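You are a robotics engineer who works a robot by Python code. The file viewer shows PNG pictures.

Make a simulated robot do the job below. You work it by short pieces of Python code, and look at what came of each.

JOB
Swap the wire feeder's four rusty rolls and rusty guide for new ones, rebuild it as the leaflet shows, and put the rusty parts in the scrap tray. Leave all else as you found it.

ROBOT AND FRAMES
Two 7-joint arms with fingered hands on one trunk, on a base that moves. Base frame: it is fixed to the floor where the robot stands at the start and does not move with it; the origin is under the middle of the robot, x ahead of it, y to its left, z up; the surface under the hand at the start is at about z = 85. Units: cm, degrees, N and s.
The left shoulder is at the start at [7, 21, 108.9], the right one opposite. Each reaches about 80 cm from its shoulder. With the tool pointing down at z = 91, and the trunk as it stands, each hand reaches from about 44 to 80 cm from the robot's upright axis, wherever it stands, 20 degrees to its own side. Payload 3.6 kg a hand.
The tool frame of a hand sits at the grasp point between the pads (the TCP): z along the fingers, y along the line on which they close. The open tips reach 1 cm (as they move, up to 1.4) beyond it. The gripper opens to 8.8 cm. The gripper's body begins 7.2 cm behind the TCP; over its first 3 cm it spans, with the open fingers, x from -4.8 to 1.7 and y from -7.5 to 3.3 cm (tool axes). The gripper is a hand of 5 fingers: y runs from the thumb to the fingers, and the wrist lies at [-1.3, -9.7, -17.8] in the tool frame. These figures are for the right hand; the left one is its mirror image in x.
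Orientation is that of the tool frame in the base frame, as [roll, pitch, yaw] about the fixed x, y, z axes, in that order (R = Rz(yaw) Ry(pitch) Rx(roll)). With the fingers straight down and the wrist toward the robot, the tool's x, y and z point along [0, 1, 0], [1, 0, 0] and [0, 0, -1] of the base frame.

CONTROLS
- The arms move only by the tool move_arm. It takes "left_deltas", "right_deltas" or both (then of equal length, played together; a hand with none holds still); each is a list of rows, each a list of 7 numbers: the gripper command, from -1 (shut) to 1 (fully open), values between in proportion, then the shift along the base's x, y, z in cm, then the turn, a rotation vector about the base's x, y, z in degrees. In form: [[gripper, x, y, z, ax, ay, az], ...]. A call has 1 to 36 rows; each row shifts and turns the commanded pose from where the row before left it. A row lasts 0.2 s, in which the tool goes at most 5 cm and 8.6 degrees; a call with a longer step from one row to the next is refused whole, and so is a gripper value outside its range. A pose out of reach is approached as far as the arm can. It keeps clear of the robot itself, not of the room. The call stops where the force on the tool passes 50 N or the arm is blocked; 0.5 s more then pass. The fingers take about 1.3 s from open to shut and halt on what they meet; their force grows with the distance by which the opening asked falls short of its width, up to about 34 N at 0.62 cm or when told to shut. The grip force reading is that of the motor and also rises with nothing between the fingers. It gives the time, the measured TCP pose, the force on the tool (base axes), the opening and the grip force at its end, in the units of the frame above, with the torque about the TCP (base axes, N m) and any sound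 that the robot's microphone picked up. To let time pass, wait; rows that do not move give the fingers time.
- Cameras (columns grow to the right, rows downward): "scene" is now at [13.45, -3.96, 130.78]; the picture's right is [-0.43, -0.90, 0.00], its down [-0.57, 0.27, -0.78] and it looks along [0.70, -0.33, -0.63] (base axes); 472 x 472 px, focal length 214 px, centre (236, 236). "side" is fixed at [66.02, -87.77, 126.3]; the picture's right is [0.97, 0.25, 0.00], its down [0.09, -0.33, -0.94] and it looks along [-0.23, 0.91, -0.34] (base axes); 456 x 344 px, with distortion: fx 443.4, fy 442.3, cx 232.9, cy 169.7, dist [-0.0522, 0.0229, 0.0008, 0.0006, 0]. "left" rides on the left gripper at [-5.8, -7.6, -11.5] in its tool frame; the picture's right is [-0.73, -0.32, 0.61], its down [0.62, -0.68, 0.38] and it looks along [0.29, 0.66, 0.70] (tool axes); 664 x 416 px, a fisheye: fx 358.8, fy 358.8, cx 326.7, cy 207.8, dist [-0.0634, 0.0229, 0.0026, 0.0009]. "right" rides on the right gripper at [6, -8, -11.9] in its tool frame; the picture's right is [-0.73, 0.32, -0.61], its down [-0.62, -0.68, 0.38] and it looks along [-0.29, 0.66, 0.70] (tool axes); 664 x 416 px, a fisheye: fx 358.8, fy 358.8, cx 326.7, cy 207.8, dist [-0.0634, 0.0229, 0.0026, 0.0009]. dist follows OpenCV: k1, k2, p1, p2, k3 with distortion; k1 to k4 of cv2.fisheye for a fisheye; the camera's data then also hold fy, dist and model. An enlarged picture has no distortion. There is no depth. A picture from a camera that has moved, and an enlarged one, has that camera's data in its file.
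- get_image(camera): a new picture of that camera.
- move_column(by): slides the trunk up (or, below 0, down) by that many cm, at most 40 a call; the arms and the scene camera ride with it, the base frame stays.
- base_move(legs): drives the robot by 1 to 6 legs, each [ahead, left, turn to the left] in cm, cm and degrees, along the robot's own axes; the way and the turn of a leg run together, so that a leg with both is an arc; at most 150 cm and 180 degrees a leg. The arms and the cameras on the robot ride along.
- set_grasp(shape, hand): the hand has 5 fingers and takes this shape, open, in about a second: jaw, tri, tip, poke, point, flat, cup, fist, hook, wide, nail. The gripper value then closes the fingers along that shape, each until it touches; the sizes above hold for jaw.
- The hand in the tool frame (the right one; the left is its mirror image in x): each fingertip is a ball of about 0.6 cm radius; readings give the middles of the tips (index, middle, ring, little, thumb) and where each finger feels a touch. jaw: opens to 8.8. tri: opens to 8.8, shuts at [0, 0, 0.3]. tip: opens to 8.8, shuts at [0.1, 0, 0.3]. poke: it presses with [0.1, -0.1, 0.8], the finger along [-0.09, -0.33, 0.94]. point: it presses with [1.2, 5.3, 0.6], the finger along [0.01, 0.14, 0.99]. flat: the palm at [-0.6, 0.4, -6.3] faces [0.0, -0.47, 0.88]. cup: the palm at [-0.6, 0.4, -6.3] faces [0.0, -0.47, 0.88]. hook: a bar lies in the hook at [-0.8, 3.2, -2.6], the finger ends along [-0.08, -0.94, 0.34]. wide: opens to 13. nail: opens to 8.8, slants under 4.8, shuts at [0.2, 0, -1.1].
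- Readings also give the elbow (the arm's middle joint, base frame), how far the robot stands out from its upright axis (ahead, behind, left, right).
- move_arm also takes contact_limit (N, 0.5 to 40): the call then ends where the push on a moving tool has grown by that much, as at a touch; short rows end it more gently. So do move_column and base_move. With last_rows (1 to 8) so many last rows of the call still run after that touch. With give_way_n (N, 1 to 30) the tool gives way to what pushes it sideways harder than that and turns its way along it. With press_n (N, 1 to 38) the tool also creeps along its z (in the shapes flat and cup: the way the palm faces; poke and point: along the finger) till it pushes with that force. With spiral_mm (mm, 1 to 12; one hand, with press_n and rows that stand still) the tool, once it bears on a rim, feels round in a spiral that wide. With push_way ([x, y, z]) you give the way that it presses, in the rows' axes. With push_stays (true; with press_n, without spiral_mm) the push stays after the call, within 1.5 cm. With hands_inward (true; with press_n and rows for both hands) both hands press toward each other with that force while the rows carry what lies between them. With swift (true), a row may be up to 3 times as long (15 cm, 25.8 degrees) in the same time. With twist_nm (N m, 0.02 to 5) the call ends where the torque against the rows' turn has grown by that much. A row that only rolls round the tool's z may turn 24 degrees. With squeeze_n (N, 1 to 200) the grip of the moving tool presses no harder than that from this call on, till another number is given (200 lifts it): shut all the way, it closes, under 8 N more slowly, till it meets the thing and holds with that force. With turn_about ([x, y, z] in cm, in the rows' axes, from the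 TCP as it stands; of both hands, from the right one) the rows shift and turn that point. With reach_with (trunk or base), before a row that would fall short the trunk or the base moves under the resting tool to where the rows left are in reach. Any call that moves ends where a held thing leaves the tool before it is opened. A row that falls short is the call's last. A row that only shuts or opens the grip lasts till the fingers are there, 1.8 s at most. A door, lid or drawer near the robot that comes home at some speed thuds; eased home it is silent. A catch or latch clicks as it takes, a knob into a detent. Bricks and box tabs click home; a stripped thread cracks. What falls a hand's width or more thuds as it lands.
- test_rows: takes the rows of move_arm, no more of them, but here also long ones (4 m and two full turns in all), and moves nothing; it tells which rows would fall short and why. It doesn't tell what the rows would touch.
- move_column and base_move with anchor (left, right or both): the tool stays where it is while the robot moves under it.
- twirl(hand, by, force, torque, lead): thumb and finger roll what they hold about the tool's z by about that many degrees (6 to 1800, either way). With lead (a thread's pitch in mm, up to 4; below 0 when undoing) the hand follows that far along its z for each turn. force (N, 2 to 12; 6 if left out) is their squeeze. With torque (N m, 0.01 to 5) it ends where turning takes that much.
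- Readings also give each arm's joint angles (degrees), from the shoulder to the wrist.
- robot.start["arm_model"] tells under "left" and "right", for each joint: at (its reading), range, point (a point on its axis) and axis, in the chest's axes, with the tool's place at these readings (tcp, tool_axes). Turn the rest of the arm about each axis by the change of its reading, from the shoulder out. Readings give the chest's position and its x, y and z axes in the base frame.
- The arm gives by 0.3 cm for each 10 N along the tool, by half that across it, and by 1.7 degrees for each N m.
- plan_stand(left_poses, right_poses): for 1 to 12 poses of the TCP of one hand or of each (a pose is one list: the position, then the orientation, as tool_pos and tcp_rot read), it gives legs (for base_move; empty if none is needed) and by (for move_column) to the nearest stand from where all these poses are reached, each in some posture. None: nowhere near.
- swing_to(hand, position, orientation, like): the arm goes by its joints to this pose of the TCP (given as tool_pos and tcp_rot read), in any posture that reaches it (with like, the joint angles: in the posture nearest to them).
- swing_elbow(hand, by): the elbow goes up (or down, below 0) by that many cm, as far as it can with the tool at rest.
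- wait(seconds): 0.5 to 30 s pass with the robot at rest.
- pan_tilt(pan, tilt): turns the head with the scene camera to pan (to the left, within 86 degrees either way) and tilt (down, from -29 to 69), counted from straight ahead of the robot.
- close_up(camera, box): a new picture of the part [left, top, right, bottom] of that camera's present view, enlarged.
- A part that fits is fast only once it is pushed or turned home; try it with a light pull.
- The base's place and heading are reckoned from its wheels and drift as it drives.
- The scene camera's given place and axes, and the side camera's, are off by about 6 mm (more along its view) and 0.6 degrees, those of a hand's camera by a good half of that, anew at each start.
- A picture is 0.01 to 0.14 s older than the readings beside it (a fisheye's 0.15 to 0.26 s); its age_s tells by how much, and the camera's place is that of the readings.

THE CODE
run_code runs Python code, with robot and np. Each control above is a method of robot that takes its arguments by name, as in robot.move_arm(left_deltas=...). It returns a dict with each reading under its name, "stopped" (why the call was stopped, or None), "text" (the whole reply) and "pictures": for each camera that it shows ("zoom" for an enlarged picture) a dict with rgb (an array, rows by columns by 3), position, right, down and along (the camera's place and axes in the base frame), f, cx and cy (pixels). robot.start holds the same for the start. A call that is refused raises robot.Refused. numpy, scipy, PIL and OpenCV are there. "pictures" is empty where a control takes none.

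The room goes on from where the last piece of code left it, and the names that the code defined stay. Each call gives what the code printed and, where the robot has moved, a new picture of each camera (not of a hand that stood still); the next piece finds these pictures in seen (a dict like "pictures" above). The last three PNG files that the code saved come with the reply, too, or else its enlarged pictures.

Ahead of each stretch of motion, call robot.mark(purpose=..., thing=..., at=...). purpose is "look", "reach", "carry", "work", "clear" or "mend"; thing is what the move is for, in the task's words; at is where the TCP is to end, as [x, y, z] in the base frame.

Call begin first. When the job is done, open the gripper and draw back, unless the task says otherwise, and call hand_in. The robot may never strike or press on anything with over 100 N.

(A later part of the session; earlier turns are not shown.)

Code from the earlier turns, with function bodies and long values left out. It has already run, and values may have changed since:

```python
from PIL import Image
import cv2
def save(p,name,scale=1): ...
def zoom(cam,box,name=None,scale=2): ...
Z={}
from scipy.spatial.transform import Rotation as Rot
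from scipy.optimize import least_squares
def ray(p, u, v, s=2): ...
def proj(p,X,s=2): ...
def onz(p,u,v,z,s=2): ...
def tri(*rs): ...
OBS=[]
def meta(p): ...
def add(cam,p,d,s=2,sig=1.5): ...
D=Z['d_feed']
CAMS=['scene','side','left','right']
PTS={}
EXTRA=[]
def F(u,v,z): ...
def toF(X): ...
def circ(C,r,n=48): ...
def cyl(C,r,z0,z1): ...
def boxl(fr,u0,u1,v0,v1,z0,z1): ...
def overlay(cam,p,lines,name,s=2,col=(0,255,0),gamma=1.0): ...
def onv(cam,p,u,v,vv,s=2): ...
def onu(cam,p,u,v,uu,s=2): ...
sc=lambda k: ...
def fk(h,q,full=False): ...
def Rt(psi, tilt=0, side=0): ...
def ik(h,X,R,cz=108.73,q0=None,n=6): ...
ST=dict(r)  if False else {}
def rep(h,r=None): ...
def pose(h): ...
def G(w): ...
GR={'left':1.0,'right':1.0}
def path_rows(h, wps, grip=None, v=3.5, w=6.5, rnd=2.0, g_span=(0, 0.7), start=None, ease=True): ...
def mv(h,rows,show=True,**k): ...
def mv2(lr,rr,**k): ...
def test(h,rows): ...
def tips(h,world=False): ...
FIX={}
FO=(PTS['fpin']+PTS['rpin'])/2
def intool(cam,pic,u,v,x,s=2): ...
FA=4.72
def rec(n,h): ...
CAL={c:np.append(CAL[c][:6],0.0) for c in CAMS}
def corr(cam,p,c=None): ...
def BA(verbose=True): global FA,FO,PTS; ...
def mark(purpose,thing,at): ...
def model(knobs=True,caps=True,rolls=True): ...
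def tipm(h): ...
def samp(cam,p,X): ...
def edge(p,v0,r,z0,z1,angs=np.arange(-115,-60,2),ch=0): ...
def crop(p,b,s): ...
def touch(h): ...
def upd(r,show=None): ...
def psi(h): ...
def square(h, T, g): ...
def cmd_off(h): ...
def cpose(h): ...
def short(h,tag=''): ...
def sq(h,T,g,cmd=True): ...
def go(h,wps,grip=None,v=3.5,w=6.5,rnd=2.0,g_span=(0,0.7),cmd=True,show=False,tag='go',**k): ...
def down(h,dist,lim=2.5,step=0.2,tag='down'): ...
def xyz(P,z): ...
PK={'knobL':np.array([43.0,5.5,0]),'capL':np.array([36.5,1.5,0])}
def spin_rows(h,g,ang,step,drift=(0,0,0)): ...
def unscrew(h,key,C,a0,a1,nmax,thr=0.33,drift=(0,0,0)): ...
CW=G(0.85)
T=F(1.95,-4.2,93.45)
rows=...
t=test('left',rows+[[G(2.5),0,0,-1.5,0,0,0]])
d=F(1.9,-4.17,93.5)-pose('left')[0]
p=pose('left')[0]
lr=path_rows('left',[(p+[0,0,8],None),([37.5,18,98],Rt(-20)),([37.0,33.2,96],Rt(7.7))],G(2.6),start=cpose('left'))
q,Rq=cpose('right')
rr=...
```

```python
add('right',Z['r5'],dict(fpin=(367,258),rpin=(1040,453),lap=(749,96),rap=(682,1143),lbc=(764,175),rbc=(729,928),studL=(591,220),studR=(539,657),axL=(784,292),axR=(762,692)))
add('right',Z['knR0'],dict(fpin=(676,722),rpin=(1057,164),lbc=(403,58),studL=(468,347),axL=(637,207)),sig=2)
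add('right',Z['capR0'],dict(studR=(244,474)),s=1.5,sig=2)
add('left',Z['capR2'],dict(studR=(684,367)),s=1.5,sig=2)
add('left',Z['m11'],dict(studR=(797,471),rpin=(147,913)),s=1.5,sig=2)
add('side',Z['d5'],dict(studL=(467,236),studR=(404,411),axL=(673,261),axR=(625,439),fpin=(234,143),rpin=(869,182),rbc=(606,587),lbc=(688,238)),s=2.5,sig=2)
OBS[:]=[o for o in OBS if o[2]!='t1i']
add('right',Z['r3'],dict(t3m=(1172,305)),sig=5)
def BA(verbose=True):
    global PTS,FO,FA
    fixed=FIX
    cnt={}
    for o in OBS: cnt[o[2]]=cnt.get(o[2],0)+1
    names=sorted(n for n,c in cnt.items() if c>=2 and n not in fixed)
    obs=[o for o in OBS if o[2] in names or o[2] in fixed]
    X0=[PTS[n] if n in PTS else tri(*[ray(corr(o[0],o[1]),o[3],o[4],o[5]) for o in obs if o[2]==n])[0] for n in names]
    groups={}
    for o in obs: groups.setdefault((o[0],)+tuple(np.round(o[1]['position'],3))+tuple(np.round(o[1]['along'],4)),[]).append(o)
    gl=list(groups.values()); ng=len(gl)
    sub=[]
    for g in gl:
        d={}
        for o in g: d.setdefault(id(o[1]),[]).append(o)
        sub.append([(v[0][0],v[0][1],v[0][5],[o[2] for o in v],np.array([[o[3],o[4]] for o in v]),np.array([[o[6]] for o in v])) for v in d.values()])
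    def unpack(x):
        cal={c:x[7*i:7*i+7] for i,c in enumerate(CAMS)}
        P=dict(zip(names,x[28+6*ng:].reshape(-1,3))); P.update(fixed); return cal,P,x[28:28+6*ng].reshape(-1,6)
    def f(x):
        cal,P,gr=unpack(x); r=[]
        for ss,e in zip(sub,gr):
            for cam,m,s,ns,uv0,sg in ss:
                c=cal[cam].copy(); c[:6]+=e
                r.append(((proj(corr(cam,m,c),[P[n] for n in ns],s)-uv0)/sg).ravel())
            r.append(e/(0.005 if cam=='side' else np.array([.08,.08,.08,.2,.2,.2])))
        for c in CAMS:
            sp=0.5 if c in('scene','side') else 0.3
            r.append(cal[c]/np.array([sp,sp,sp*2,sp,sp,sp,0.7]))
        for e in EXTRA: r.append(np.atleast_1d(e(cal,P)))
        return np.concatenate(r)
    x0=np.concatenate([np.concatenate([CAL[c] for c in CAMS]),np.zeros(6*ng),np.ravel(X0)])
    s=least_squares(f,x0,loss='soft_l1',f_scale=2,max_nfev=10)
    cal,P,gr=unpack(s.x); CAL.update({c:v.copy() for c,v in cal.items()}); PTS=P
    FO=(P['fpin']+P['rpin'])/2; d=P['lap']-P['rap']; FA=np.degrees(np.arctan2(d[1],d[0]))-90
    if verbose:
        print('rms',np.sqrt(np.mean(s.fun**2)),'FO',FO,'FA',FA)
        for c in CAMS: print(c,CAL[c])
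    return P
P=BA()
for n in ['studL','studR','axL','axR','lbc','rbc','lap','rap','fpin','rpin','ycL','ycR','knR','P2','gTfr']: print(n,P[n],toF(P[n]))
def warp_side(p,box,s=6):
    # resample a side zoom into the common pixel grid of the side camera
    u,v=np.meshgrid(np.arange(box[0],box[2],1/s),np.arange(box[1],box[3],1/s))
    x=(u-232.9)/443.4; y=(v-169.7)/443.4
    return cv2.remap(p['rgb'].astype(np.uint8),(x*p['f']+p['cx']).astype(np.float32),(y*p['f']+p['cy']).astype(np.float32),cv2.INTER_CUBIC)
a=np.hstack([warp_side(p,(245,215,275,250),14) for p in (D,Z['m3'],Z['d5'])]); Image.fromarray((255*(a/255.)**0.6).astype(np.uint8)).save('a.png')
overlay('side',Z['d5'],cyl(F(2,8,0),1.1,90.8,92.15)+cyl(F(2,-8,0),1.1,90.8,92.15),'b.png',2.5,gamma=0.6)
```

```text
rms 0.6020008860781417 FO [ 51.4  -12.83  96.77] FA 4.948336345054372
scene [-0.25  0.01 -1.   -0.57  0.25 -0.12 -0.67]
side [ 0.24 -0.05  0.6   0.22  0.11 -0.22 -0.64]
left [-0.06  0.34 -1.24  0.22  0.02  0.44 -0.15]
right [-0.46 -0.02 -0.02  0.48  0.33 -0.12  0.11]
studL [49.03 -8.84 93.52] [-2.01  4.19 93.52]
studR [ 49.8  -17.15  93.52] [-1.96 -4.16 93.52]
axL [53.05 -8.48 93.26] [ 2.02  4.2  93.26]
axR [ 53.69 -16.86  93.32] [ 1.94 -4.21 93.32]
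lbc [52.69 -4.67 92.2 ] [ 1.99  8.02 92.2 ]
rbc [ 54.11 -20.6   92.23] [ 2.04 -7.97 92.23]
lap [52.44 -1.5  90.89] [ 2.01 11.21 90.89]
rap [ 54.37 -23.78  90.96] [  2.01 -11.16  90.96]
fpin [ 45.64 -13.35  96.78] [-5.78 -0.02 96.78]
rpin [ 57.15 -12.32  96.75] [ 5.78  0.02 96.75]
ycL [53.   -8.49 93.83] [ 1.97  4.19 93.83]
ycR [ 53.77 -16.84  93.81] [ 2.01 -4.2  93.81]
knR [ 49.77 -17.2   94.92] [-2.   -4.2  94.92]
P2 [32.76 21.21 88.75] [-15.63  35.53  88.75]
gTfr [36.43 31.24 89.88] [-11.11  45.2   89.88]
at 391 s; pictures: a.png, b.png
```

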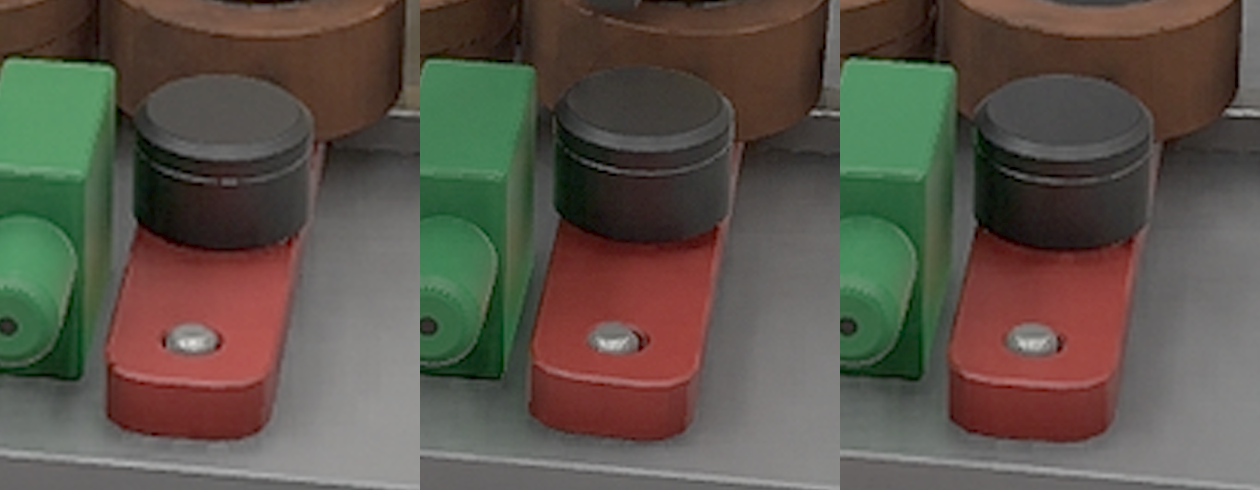

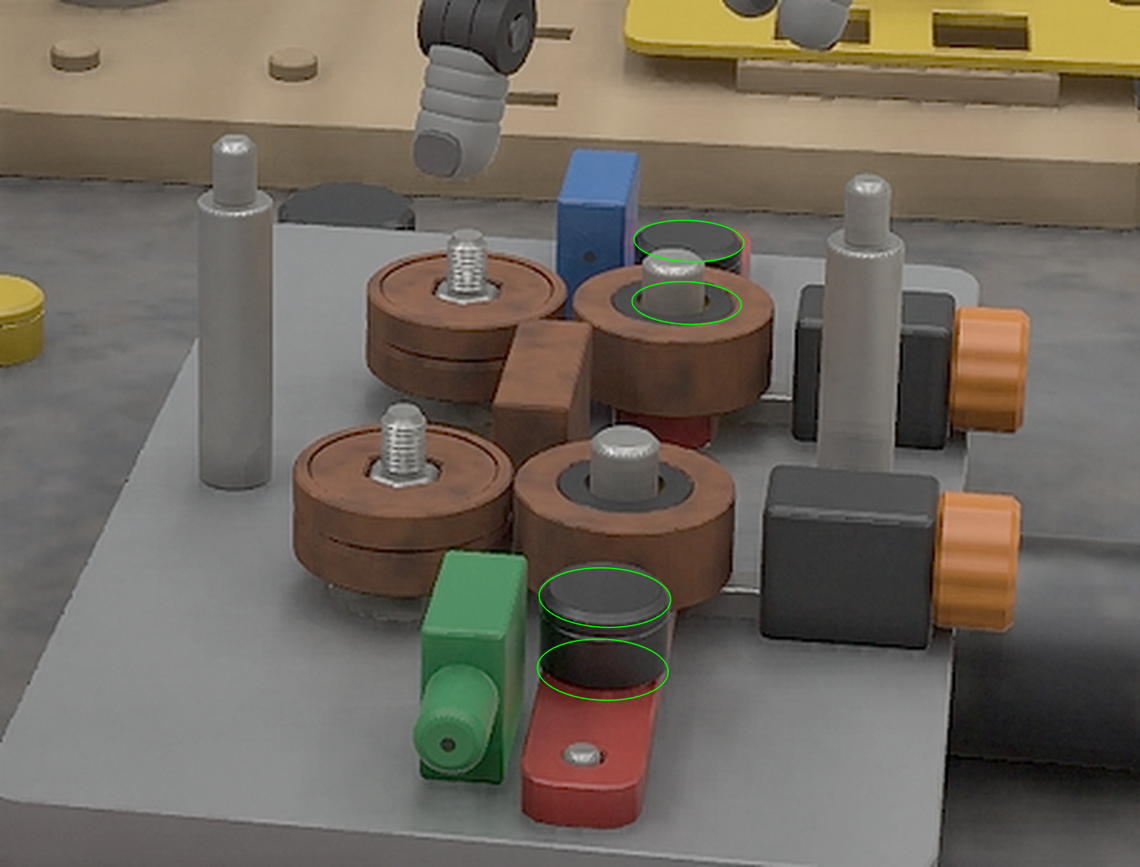

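```python
p=np.array([51.65,-12.97,102.59]); R=Rot.from_euler('xyz',[179.9,0.2,5.1],degrees=True)
for n,(u,v,x) in dict(iDIP=(668,378,-0.75),iPIP=(710,335,-0.8),mDIP=(668,312,0.85),mPIP=(746,292,0.8),mPIPback=(767,293,0.8)).items(): print(n,intool('scene',Z['s1'],u,v,x))
def hand_balls(h,yt,shape='tri'):
    s=1 if h=='left' else -1; e=yt-2.4; B=[]
    def chain(pts,rs):
        for i in range(len(pts)-1):
            for t in np.linspace(0,1,5): B.append((np.array(pts[i])*(1-t)+np.array(pts[i+1])*t,rs[i]*(1-t)+rs[i+1]*t))
    xi=-0.75 if shape=='tri' else 0
    chain([(s*xi,yt,0.35),(s*xi,yt+0.68-0.15*e,-0.6-0.1*e),(s*-0.8,3.55+0.5*e,-2.5),(s*-0.9,2.5,-5.9)],[.58,.72,.75,.9])
    if shape=='tri': chain([(s*.8,yt,0.3),(s*.8,yt+1.0-0.15*e,-0.3-0.15*e),(s*.8,4.0+0.4*e,-2.2),(s*.8,2.7,-5.9)],[.58,.72,.75,.9])
    else: chain([(s*.75,-0.35,-3.9),(s*.8,1,-2.7),(s*.8,3.0,-3),(s*.8,2.7,-5.9)],[.58,.72,.75,.9])
    chain([(s*2.1,-0.65,-4.7),(s*2.2,0.8,-3.3),(s*2.3,2.8,-3.3),(s*2.4,2.3,-6.2)],[.58,.72,.75,.9])
    chain([(s*3.1,-0.65,-5.2),(s*3.4,0.4,-4.2),(s*3.8,2.0,-4.3),(s*4,1.6,-6.8)],[.58,.72,.75,.9])
    chain([(0,-yt,0.22),(0,-yt-0.7+0.05*e,-1.13),(0,-3.68-0.5*e,-4.54)],[.62,.75,.85])
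    return B
def dcyl(P,c,r,top): 
    a=np.hypot(P[0]-c[0],P[1]-c[1])-r; b=P[2]-top
    return np.hypot(max(a,0),max(b,0)) if max(a,b)>0 else max(a,b)
def dbox(P,u0,u1,v0,v1,top):
    d=np.array([max(u0-P[0],P[0]-u1),max(v0-P[1],P[1]-v1),P[2]-top]); return np.linalg.norm(np.maximum(d,0))+min(d.max(),0)
def obst(present):
    O={}
    for s,n in ((1,'L'),(-1,'R')):
        O['post'+n]=lambda P,s=s:min(dcyl(P,(5.8*s,0),0.7,95.7),dcyl(P,(5.8*s,0),0.4,96.8))
        O['bcap'+n]=lambda P,s=s:dcyl(P,(2,8*s),1.1,92.2)
        O['tens'+n]=lambda P,s=s:dbox(P,4.45,7.35,4.2*s-1,4.2*s+1,92.55)
        O['end'+n]=lambda P,s=s:dbox(P,-.65,.65,9.1*s-1.6,9.1*s+1.6,92.75)
        O['axle'+n]=lambda P,s=s:dcyl(P,(2,4.2*s),0.6,93.3)
        O['stud'+n]=lambda P,s=s:dcyl(P,(-2,4.2*s),0.6,93.55)
        O['arm'+n]=lambda P,s=s:dbox(P,1,3,7.5*s-4.8,7.5*s+4.8,90.85)
        if 'P'+n in present: O['P'+n]=lambda P,s=s:dcyl(P,(2,4.2*s),2,92.45)
        if 'D'+n in present: O['D'+n]=lambda P,s=s:dcyl(P,(-2,4.2*s),2,92.45)
    if 'G' in present: O['G']=lambda P:dbox(P,-.65,.65,-2,2,92.75)
    return O
def clear(h,c,z,ps,yt,present,shape='tri',skip=()):
    O=obst(present); a=np.radians(ps); best=(9,'')
    for b,r in hand_balls(h,yt,shape):
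        P=np.array([c[0]+b[1]*np.cos(a)-b[0]*np.sin(a),c[1]+b[1]*np.sin(a)+b[0]*np.cos(a),z-b[2]])
        for k,f in O.items():
            if k in skip: continue
            d=f(P)-r
            if d<best[0]: best=(d,k)
    return best
def scan(name,h,c,z,yt,present,rng,shape='tri'):
    print(name,shape,' | '.join('%d:%.2f %s'%((ps,)+clear(h,c,z,ps,yt,present,shape)) for ps in rng))
scan('PR','right',(2,-4.2),92.2,2.75,['DR','DL','PL','G'],range(45,80,5))
scan('PR','right',(2,-4.2),92.2,2.75,['DR','DL','PL','G'],range(45,80,5),'tip')
scan('DR','right',(-2,-4.2),92.1,2.85,['DL','PL','G'],range(0,130,10))
scan('G','right',(0,0),92.2,1.9,['DL','PL'],[0])
scan('DL','right',(-2,4.2),92.1,2.85,['PL'],range(0,130,10))
scan('PL','right',(2,4.2),92.2,2.75,[],range(20,140,10))
scan('newDL','left',(-2,4.2),92.1,2.75,['G'],range(-130,20,10))
scan('newDR','left',(-2,-4.2),92.1,2.75,['G','DL'],range(-130,20,10))
```

```text
iDIP [-0.75  3.05 -0.67]
iPIP [-0.8   3.5  -2.54]
mDIP [ 0.85  3.13 -1.4 ]
mPIP [ 0.8   4.75 -2.43]
mPIPback [ 0.8   5.27 -2.44]
PR tri 45:-0.20 tensR | 50:0.02 tensR | 55:-0.04 endR | 60:-0.18 endR | 65:-0.30 endR | 70:-0.31 endR | 75:-0.47 bcapR
PR tip 45:0.18 DR | 50:0.12 endR | 55:-0.04 endR | 60:-0.18 endR | 65:-0.30 endR | 70:-0.31 endR | 75:-0.47 bcapR
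DR tri 0:-0.52 axleR | 10:-1.13 axleR | 20:-0.75 axleR | 30:-0.79 G | 40:-1.05 G | 50:-0.89 G | 60:-0.92 G | 70:-1.19 G | 80:-0.81 G | 90:-0.17 G | 100:0.06 endR | 110:-0.43 endR | 120:-0.30 endR
G tri 0:0.70 postL
DL tri 0:-1.21 PL | 10:-1.23 PL | 20:-1.23 PL | 30:-1.23 PL | 40:-0.86 PL | 50:-0.55 endL | 60:-0.45 endL | 70:-0.70 endL | 80:-0.81 endL | 90:-0.17 endL | 100:0.49 endL | 110:1.03 endL | 120:0.95 PL
PL tri 20:-1.10 tensL | 30:-0.90 tensL | 40:-0.43 tensL | 50:-0.03 bcapL | 60:-0.50 bcapL | 70:-0.72 bcapL | 80:-0.72 bcapL | 90:-0.62 bcapL | 100:-0.75 bcapL | 110:-0.75 bcapL | 120:-0.62 bcapL | 130:-0.77 endL
newDL tri -130:0.07 endL | -120:-0.22 endL | -110:-0.36 endL | -100:0.08 endL | -90:-0.17 G | -80:-0.80 G | -70:-1.15 G | -60:-0.91 G | -50:-0.83 G | -40:-0.99 G | -30:-0.74 G | -20:-0.76 axleL | -10:-1.11 axleL | 0:-0.52 axleL | 10:-0.83 axleL
newDR tri -130:-0.85 G | -120:-0.88 G | -110:-0.44 G | -100:0.08 G | -90:-0.17 endR | -80:-0.80 endR | -70:-0.62 endR | -60:-0.41 endR | -50:-0.49 endR | -40:-0.17 endR | -30:-0.10 axleR | -20:-0.76 axleR | -10:-1.11 axleR | 0:-0.52 axleR | 10:-0.83 axleR
at 391 s; pictures: none, as the robot has not moved
```

```python
for a,b in [((580,931),(446,552)),((664,931),(527,555)),((648,1146),(509,628)),((556,1152),(421,625))]:
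    X,e=tri(ray(corr('right',Z['r5']),*a),ray(corr('side',Z['d5']),*b,2.5)); print(toF(X),e)
for a in [(664,110),(724,128),(732,25),(676,8)]: print('blue',toF(onz(corr('right',Z['r5']),*a,92.75)))
_ob=obst
def obst(present):
    O=_ob(present)
    for s,n in ((1,'L'),(-1,'R')): O['end'+n]=lambda P,s=s:dbox(P,-.68,.68,9.5*s-1.5,9.5*s+1.5,92.8)
    return O
scan('PR','right',(2,-4.2),92.15,2.8,['DR','DL','PL','G'],range(40,70,4),'tip')
scan('DR','right',(-2,-4.2),92.1,2.85,['DL','PL','G'],range(-30,130,10),'tip')
scan('DL','right',(-2,4.2),92.1,2.85,['PL','G'],range(40,130,10),'tip')
scan('PL','right',(2,4.2),92.15,2.8,[],range(30,80,5),'tip')
scan('newDL','left',(-2,4.2),92.1,2.8,['G'],range(-130,50,10),'tip')
scan('newDR','left',(-2,-4.2),92.1,2.8,['G','DL'],range(-130,20,10),'tip')
scan('newPL','left',(2,4.2),92.15,2.8,['G','DL','DR'],range(-68,-38,4),'tip')
```

```text
[-0.68 -8.03 92.77] [0. 0.]
[ 0.66 -8.01 92.8 ] [0.03 0.03]
[  0.68 -10.96  92.92] [0.08 0.08]
[ -0.7  -10.95  92.87] [0.02 0.02]
blue [-0.73  8.15 92.75]
blue [ 0.61  8.31 92.75]
blue [ 0.61 11.32 92.75]
blue [-0.7  11.08 92.75]
PR tip 40:-0.09 DR | 44:0.12 DR | 48:0.33 DR | 52:0.41 endR | 56:0.28 endR | 60:0.17 endR | 64:-0.02 bcapR | 68:-0.22 bcapR
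DR tip -30:0.34 axleR | -20:-0.20 axleR | -10:-0.69 axleR | 0:-0.82 axleR | 10:-0.48 axleR | 20:0.08 axleR | 30:-0.14 G | 40:-0.72 G | 50:-0.94 G | 60:-0.94 G | 70:-0.55 G | 80:0.03 G | 90:0.63 G | 100:0.14 endR | 110:-0.09 endR | 120:0.11 endR
DL tip 40:-0.10 PL | 50:0.32 endL | 60:0.03 endL | 70:-0.16 endL | 80:0.10 endL | 90:0.64 G | 100:0.06 G | 110:-0.47 G | 120:-0.88 G
PL tip 30:-0.18 tensL | 35:0.05 tensL | 40:0.28 tensL | 45:0.51 tensL | 50:0.66 armL | 55:0.43 bcapL | 60:0.16 bcapL | 65:-0.10 bcapL | 70:-0.36 bcapL | 75:-0.55 bcapL
newDL tip -130:0.46 endL | -120:0.15 endL | -110:-0.06 endL | -100:0.16 endL | -90:0.63 G | -80:0.04 G | -70:-0.54 G | -60:-0.94 G | -50:-0.94 G | -40:-0.72 G | -30:-0.14 G | -20:0.09 axleL | -10:-0.45 axleL | 0:-0.79 axleL | 10:-0.67 axleL | 20:-0.20 axleL | 30:0.34 axleL | 40:0.43 bcapL
newDR tip -130:-0.88 G | -120:-0.88 G | -110:-0.46 G | -100:0.07 G | -90:0.64 G | -80:0.12 endR | -70:-0.11 endR | -60:0.05 endR | -50:0.34 endR | -40:0.43 bcapR | -30:0.49 armR | -20:0.09 axleR | -10:-0.45 axleR | 0:-0.79 axleR | 10:-0.67 axleR
newPL tip -68:-0.22 bcapL | -64:-0.02 bcapL | -60:0.17 endL | -56:0.28 endL | -52:0.41 endL | -48:0.33 DL | -44:0.12 DL | -40:-0.09 DL
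at 391 s; pictures: none, as the robot has not moved
```

```python
tr=[onz(corr('scene',Z['s_tray']),u,v,87.5) for u,v in [(160,124),(655,140),(548,866)]]; print(tr)
ta=(tr[0]-tr[2])[:2]; tl=np.linalg.norm(ta); ta/=tl; tb=(tr[1]-tr[0])[:2]; tw_=np.linalg.norm(tb); tb/=tw_
TC=(tr[1][:2]+tr[2][:2])/2; print(TC,tl,tw_,ta,tb)
def TR(a,b,z): return np.array([*(TC+a*ta+b*tb),z])
T=F(1.95,-4.2,92.1)
mark('reach','right rusty pressure roll',T)
upd(robot.set_grasp(shape='tip',hand='right')); GR['right']=1.0
RW=G(4.3)
mv('right',[[RW,0,0,0,0,0,0]],show=False)
go('right',[(F(1.95,-4.3,98.5),Rt(FA+51)),(T+[0,0,1.8],None)],RW,v=2.5)
print(tips('right'))
z=zoom('right',[190,130,440,380]); overlay('right',z,model(False,False)+tipm('right'),'a.png',1.5,gamma=0.7)
z=zoom('side',[215,165,300,250],'b.png',2.5)
```

```text
[array([ 55.21, -30.08,  87.5 ]), array([ 57.17, -44.86,  87.5 ]), array([ 33.17, -32.74,  87.5 ])]
[ 45.17 -38.8 ] 22.20103125290881 14.90850639421344 [0.99 0.12] [ 0.13 -0.99]
go t=394.6 F[ 1.93 -4.14 94.02] psi 51.0 rp [-180.0, 0.2] f [-0.1, 1.1, -0.7] tq [-0.01, 0.0, 0.03] w 4.18 gf 0.1 stop None
[[-0.01  2.74  0.37]
 [-0.73 -0.26 -3.95]
 [-2.06 -0.61 -4.64]
 [-3.12 -0.63 -5.2 ]
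 [-0.05 -2.88  0.21]]
at 395 s; pictures: scene, right, side, a.png, b.png
```

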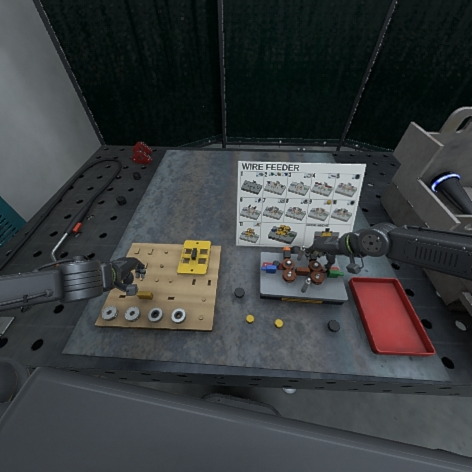

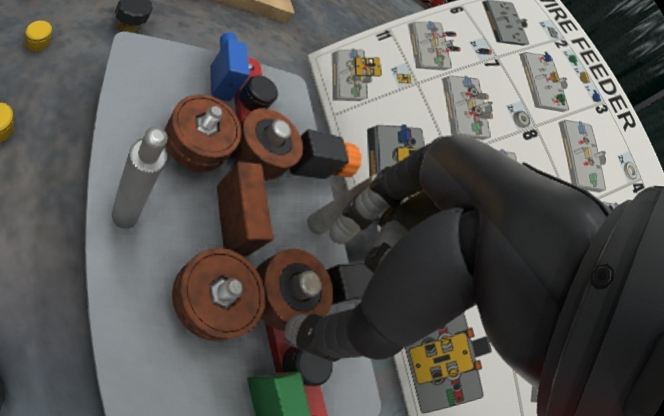

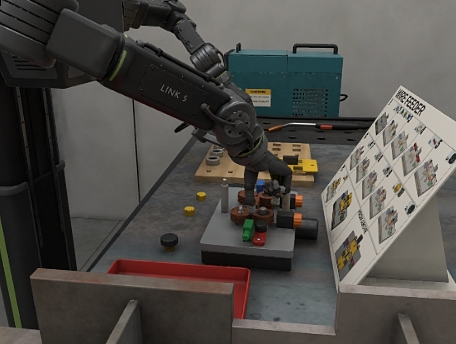

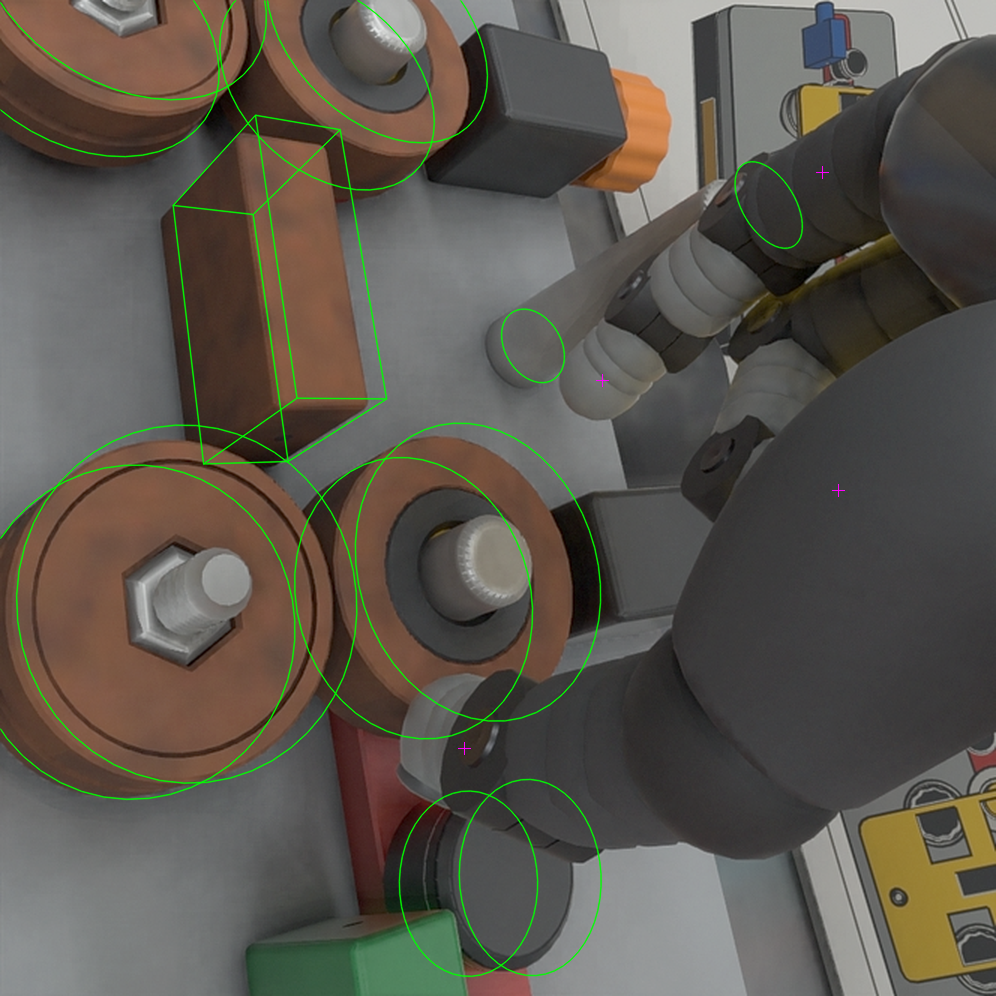

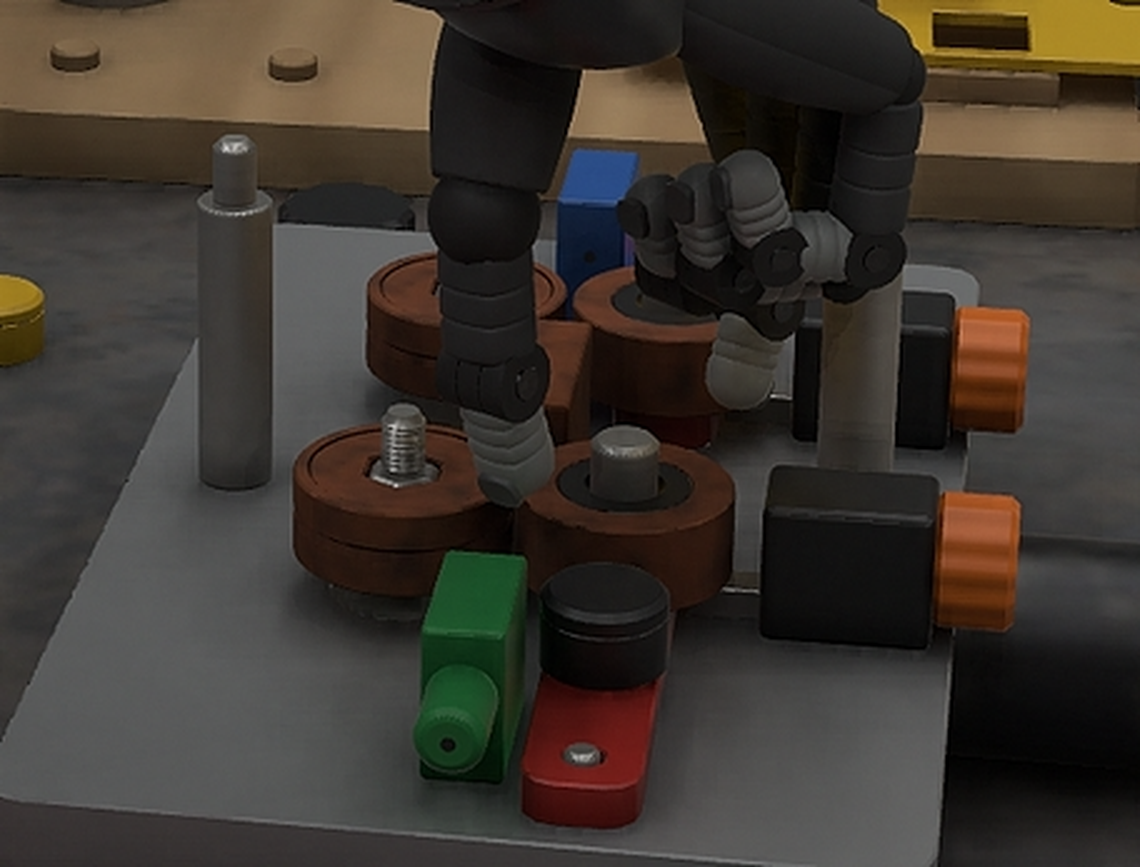

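```python
KP={'studL':F(-2,4.2,93.52),'studR':F(-2,-4.2,93.52),'axL':F(2.02,4.2,93.3),'axR':F(1.94,-4.2,93.3),'fpin':F(-5.79,0,96.77),'rpin':F(5.79,0,96.77),'lbc':F(2,8,92.22),'rbc':F(2,-8,92.22),'lap':F(2,11.2,90.92),'rap':F(2,-11.2,90.92)}
LASTZ={}
_zoom=zoom
def fixpose(h,pic,d,s=1.5,sig=2.0,verbose=True):
    # true tool pose from known points seen by the hand camera
    p,R=pose(h); q=corr(h,pic)
    X=np.array([KP[n] if isinstance(n,str) else n for n in d]); uv=np.array(list(d.values()),float)
    def cam(e):
        dR=Rot.from_rotvec(np.radians(e[3:])); c=dict(q)
        c['position']=p+e[:3]+dR.apply(q['position']-p)
        for k in('right','down','along'): c[k]=dR.apply(q[k])
        return c
    f=lambda e:np.concatenate([((proj(cam(e),X,s)-uv)/sig).ravel(),e/np.array([.12,.12,.1,.25,.25,.25])])
    r=least_squares(f,np.zeros(6)); e=r.x
    P=p+e[:3]; RR=Rot.from_rotvec(np.radians(e[3:]))*R
    if verbose: print('true F',toF(P),'read',toF(p),'cmd',toF(cpose(h)[0]),'rot corr',e[3:],'res',(r.fun[:-6]*sig).round(1))
    return P,RR,cam(e)
Z['r6']=zoom('right',[100,80,420,400],'a.png',2)
```

```text
at 395 s; pictures: a.png
```

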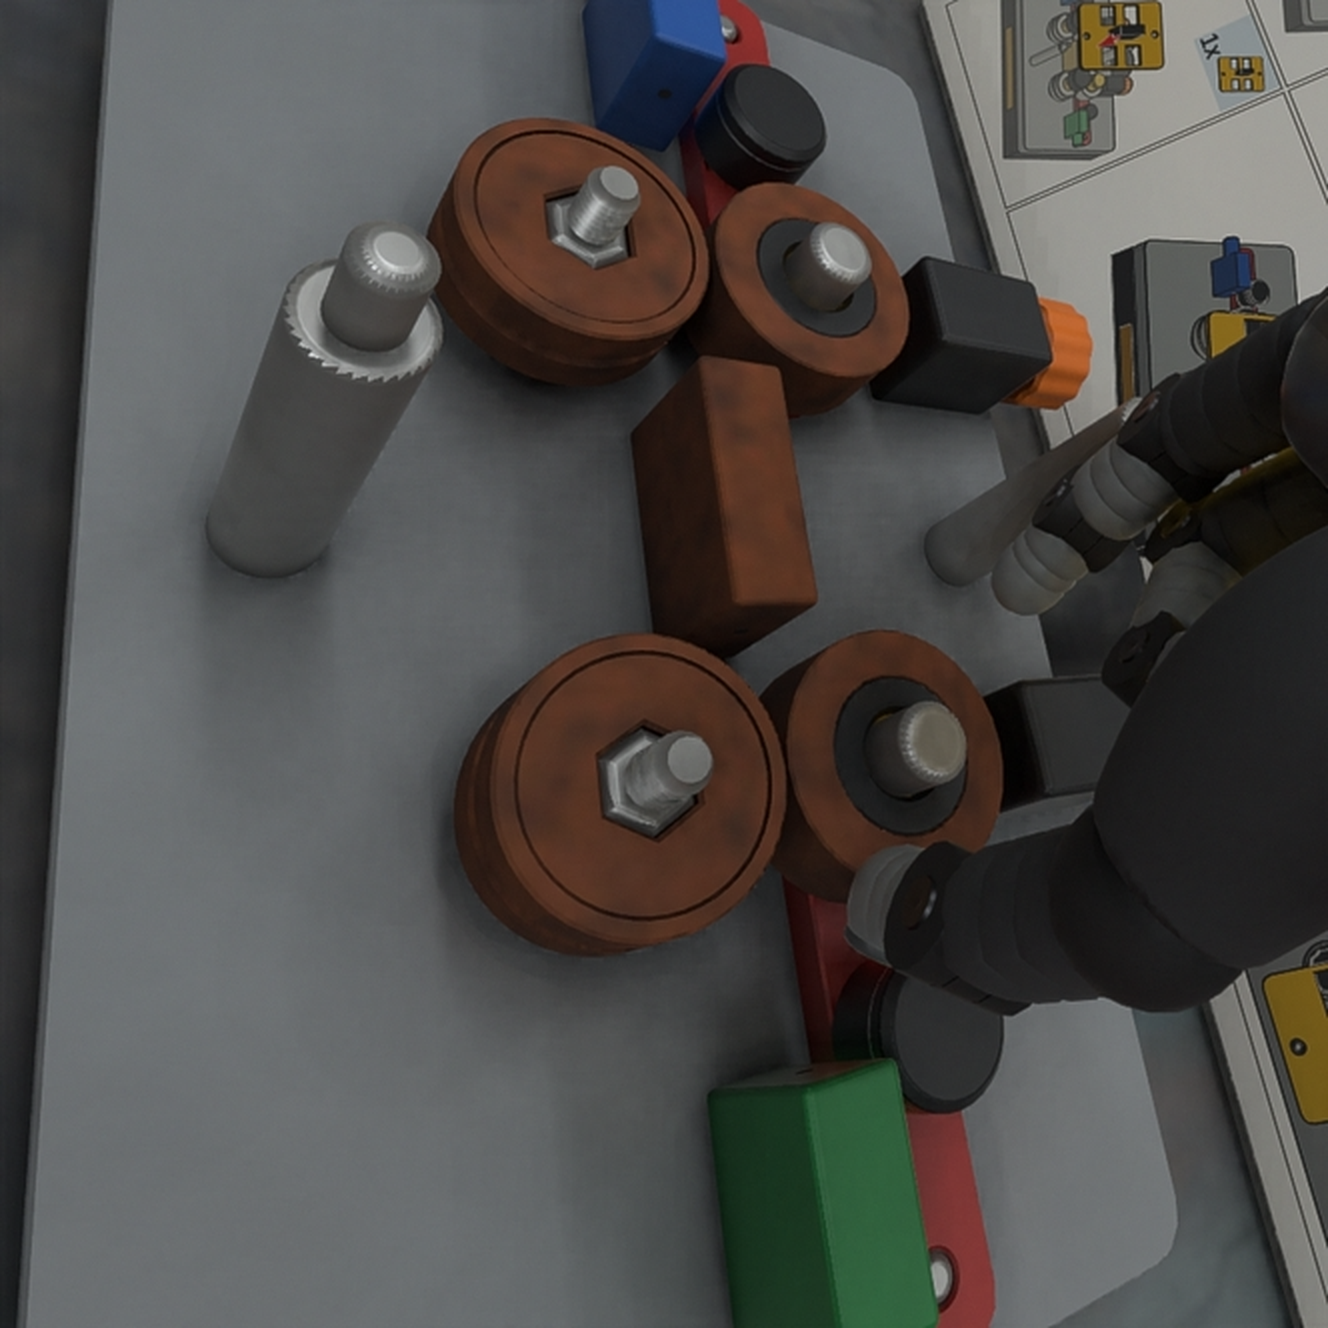

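```python
P_,R_,cq=fixpose('right',Z['r6'],dict(fpin=(399,251),studL=(618,183),axL=(842,252),lbc=(775,113),studR=(689,759),axR=(935,742)),s=2)
def rect(q,pic,C,half,res=0.01):
    # top view of the plane at C's height; image x = base -y, image y = base -x
    n=int(round(2*half/res))+1; g=(np.arange(n)-(n-1)/2)*res
    yy,xx=np.meshgrid(-g,-g); X=np.stack([C[0]+xx.ravel(),C[1]+yy.ravel(),np.full(n*n,C[2])],1)
    uv=proj(q,X,1).astype(np.float32)
    return cv2.remap(pic['rgb'].astype(np.uint8),uv[:,0].reshape(n,n),uv[:,1].reshape(n,n),cv2.INTER_CUBIC)
def findcirc(q,pic,C,r,search=0.4,sign=-1,res=0.01,pw=0.5):
    # sign -1: brighter inside, +1: darker inside, 0: a thin dark ring
    im=rect(q,pic,C,r+search+0.1,res).astype(np.float32); g=cv2.GaussianBlur(np.log(im.mean(2)+8),(0,0),0.02/res)
    gx=cv2.Sobel(g,cv2.CV_32F,1,0); gy=cv2.Sobel(g,cv2.CV_32F,0,1); n=g.shape[0]; c=(n-1)/2; m=int(search/res)
    if sign==0: lap=cv2.Laplacian(g,cv2.CV_32F,ksize=3)
    S=np.zeros((2*m+1,2*m+1),np.float32); o=np.arange(-m,m+1,dtype=np.float32); U,V=np.meshgrid(o,o); angs=np.linspace(0,2*np.pi,72,endpoint=False)
    for a in angs:
        mx=(U+c+np.cos(a)*r/res).astype(np.float32); my=(V+c+np.sin(a)*r/res).astype(np.float32)
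        if sign==0: v=cv2.remap(lap,mx,my,cv2.INTER_LINEAR)
        else: v=sign*(cv2.remap(gx,mx,my,cv2.INTER_LINEAR)*np.cos(a)+cv2.remap(gy,mx,my,cv2.INTER_LINEAR)*np.sin(a))
        S+=np.sign(v)*np.abs(v)**pw/len(angs)
    j,i=np.unravel_index(np.argmax(S),S.shape)
    return np.array([C[0]-(j-m)*res,C[1]-(i-m)*res,C[2]]),float(S.max())
tiles=[]
for n in ['fpin','studL','axL','lbc','studR','axR']:
    tiles.append(rect(cq,Z['r6'],KP[n],1.2))
    best=[(round(findcirc(cq,Z['r6'],KP[n],r,0.3)[1],3),r) for r in np.arange(0.16,1.0,0.03).round(2)]
    b=max(best); X,_=findcirc(cq,Z['r6'],KP[n],b[1],0.3); print(n,sorted(best)[-3:],X-KP[n])
Image.fromarray(np.vstack([np.hstack(tiles[:3]),np.hstack(tiles[3:])])).save('a.png')
```

```text
true F [ 1.94 -4.14 94.51] read [ 1.93 -4.14 94.02] cmd [ 1.98 -4.19 93.89] rot corr [ 0.31 -0.32 -0.07] res [-1.8 -1.1 -0.1  1.3  0.9 -1.2  2.3 -1.   0.1  2.3  2.2 -1.5]
fpin [(0.636, np.float64(0.28)), (0.667, np.float64(0.34)), (0.708, np.float64(0.31))] [ 0.07 -0.1   0.  ]
studL [(0.559, np.float64(0.25)), (0.613, np.float64(0.31)), (0.841, np.float64(0.28))] [0.02 0.05 0.  ]
axL [(0.63, np.float64(0.55)), (0.656, np.float64(0.58)), (0.698, np.float64(0.61))] [-0.04 -0.05  0.  ]
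lbc [(0.401, np.float64(0.94)), (0.418, np.float64(0.91)), (0.419, np.float64(0.97))] [-0.05 -0.13  0.  ]
studR [(0.563, np.float64(0.31)), (0.666, np.float64(0.4)), (0.853, np.float64(0.28))] [0.01 0.03 0.  ]
axR [(0.707, np.float64(0.55)), (0.751, np.float64(0.58)), (0.843, np.float64(0.61))] [-0.09 -0.01  0.  ]
at 395 s; pictures: scene, side, a.png
```

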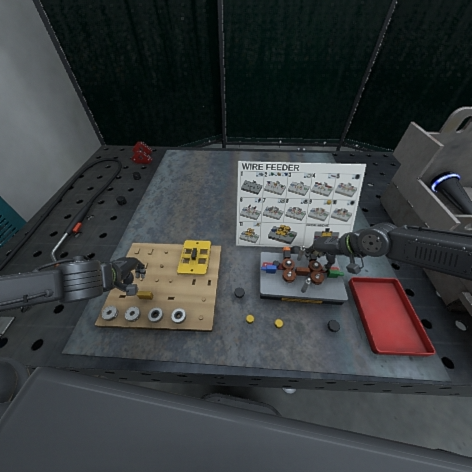

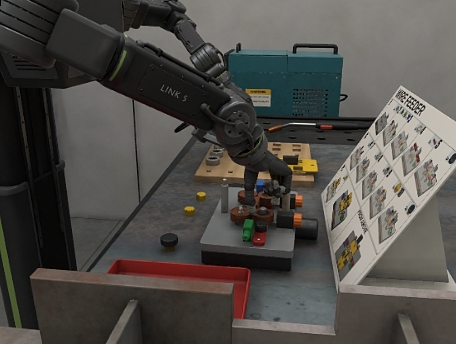

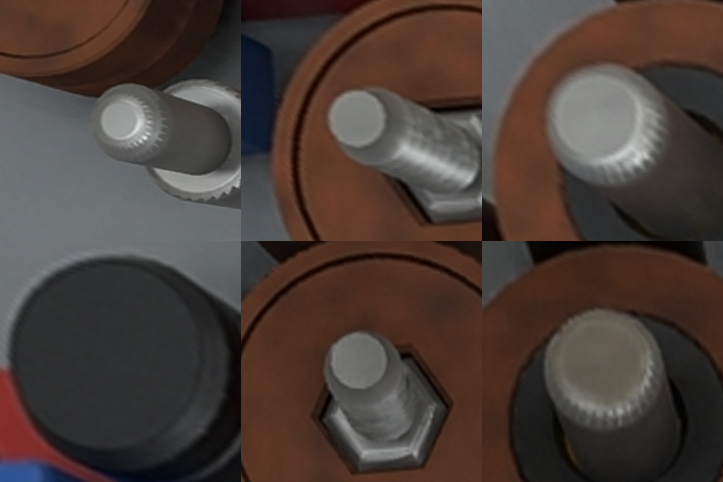

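```python
upd(robot.wait(seconds=0.5)); short('right')
z=zoom('right',[190,130,440,380]); overlay('right',z,model(False,False)+tipm('right'),'a.png',1.5,gamma=0.7)
z2=zoom('side',[215,165,300,250]); overlay('side',z2,tipm('right'),'b.png',2.5,gamma=0.7)
```

```text
t=395.1 F[ 1.93 -4.13 94.04] psi 51.0 rp [-180.0, 0.3] f [1.0, -0.2, -0.6] tq [-0.02, 0.01, -0.03] w 4.18 gf 0.1 stop None
at 395 s; pictures: scene, side, a.png, b.png
```

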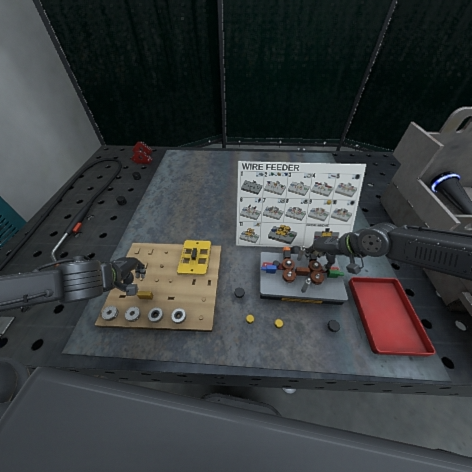

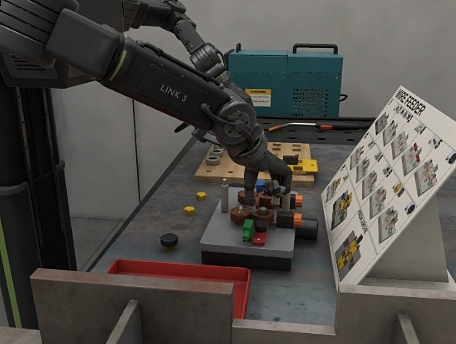

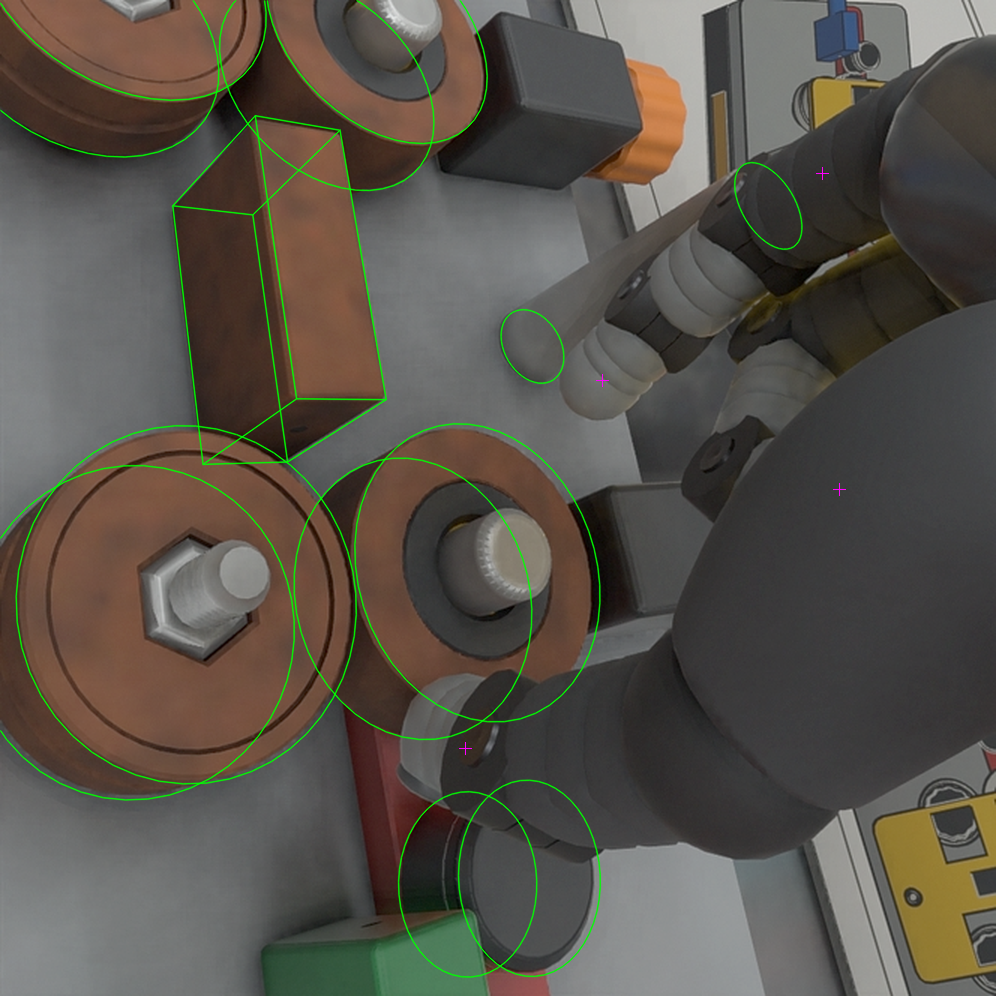

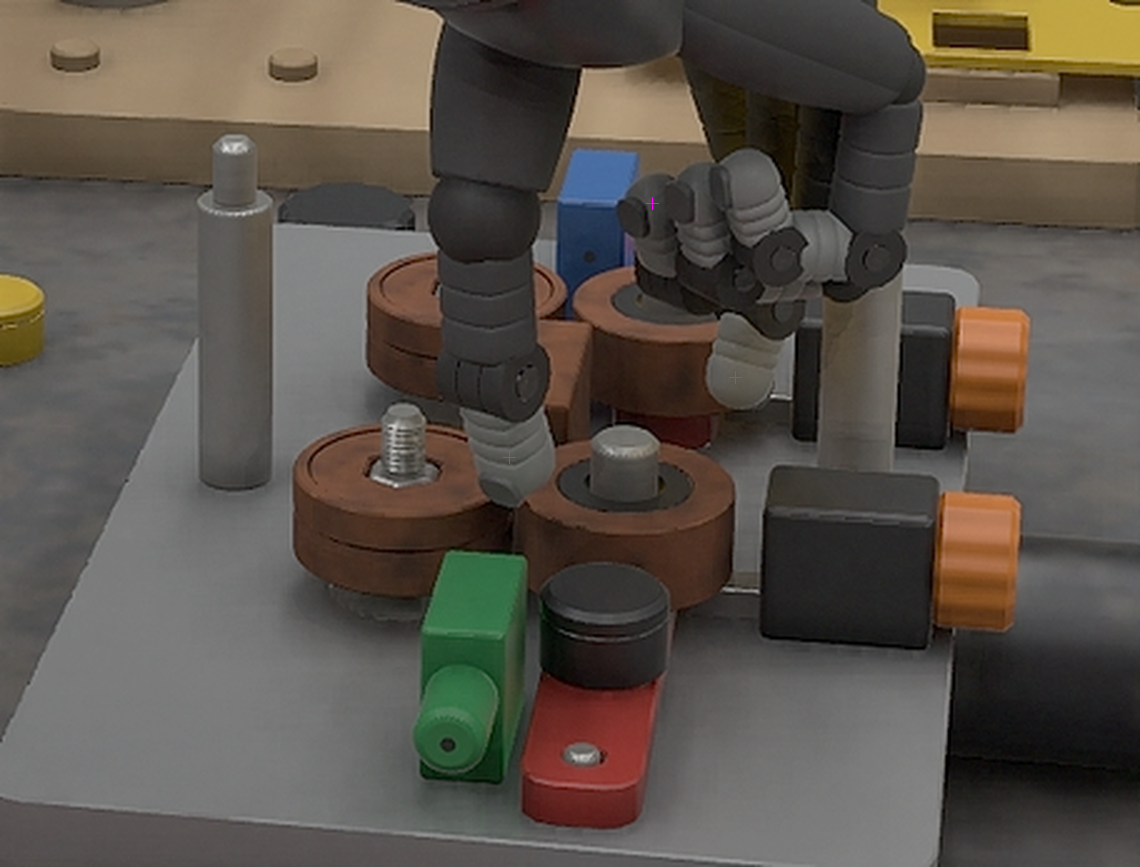

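```python
ZR=lambda h,n=2:[[GR[h],0,0,0,0,0,0]]*n
def settle(): upd(robot.wait(seconds=0.5))
def descend(h,T,lim=4,ws=(0.3,0.3,0.25,0.15),cmd=True):
    d=np.array(T)-(cpose(h)[0] if cmd else pose(h)[0])
    mv(h,[[GR[h],*map(float,d*w),0,0,0] for w in ws],contact_limit=lim,show=False); short(h,'descend')
descend('right',F(1.95,-4.2,92.05)); assert not ST['stopped']
mv('right',[[-1,0,0,0,0,0,0]]*2,squeeze_n=14,show=False); short('right','grip'); touch('right'); rec('PR','right')
Z['PR0']=zoom('right',[190,150,440,400],'a.png',1.5)
mark('carry','right rusty pressure roll',TR(7.5,0,87))
mv('right',[[-1,0,0,0.3,0,0,0]]*3+[[-1,0,0,0.5,0,0,0]]*4,contact_limit=5,show=False); short('right','lift'); touch('right')
Z['PR1']=zoom('right',[190,150,440,400],'b.png',1.5)
z=zoom('side',[215,165,300,250],'c.png',2.5)
```

```text
descend t=396.4 F[ 2.04 -4.14 92.07] psi 51.0 rp [-180.0, 0.3] f [-0.1, 0.1, -0.9] tq [-0.01, 0.0, 0.02] w 4.18 gf 0.0 stop None
grip t=397.9 F[ 2.02 -4.14 92.05] psi 51.0 rp [-180.0, 0.3] f [-0.8, 0.1, -0.9] tq [-0.03, 0.0, -0.01] w 3.16 gf 13.9 stop None
tips [[-0.02, 2.19, 0.32], [-0.7, -0.3, -4.59], [0.08, -2.31, 0.28]] touch [[-0.02, 1.95, 0.26], None, None, None, [0.21, -1.97, 0.3]]
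lift t=399.8 F[ 2.01 -4.   94.99] psi 51.0 rp [179.9, 0.3] f [-0.9, -0.8, -1.3] tq [-0.02, 0.02, 0.03] w 3.13 gf 13.7 stop None
tips [[-0.02, 2.19, 0.32], [-0.72, -0.18, -4.95], [0.0, -2.28, 0.19]] touch [[0.01, 1.93, 0.34], None, None, None, [0.0, -1.87, 0.21]]
at 400 s; pictures: scene, right, side, a.png, b.png, c.png
```

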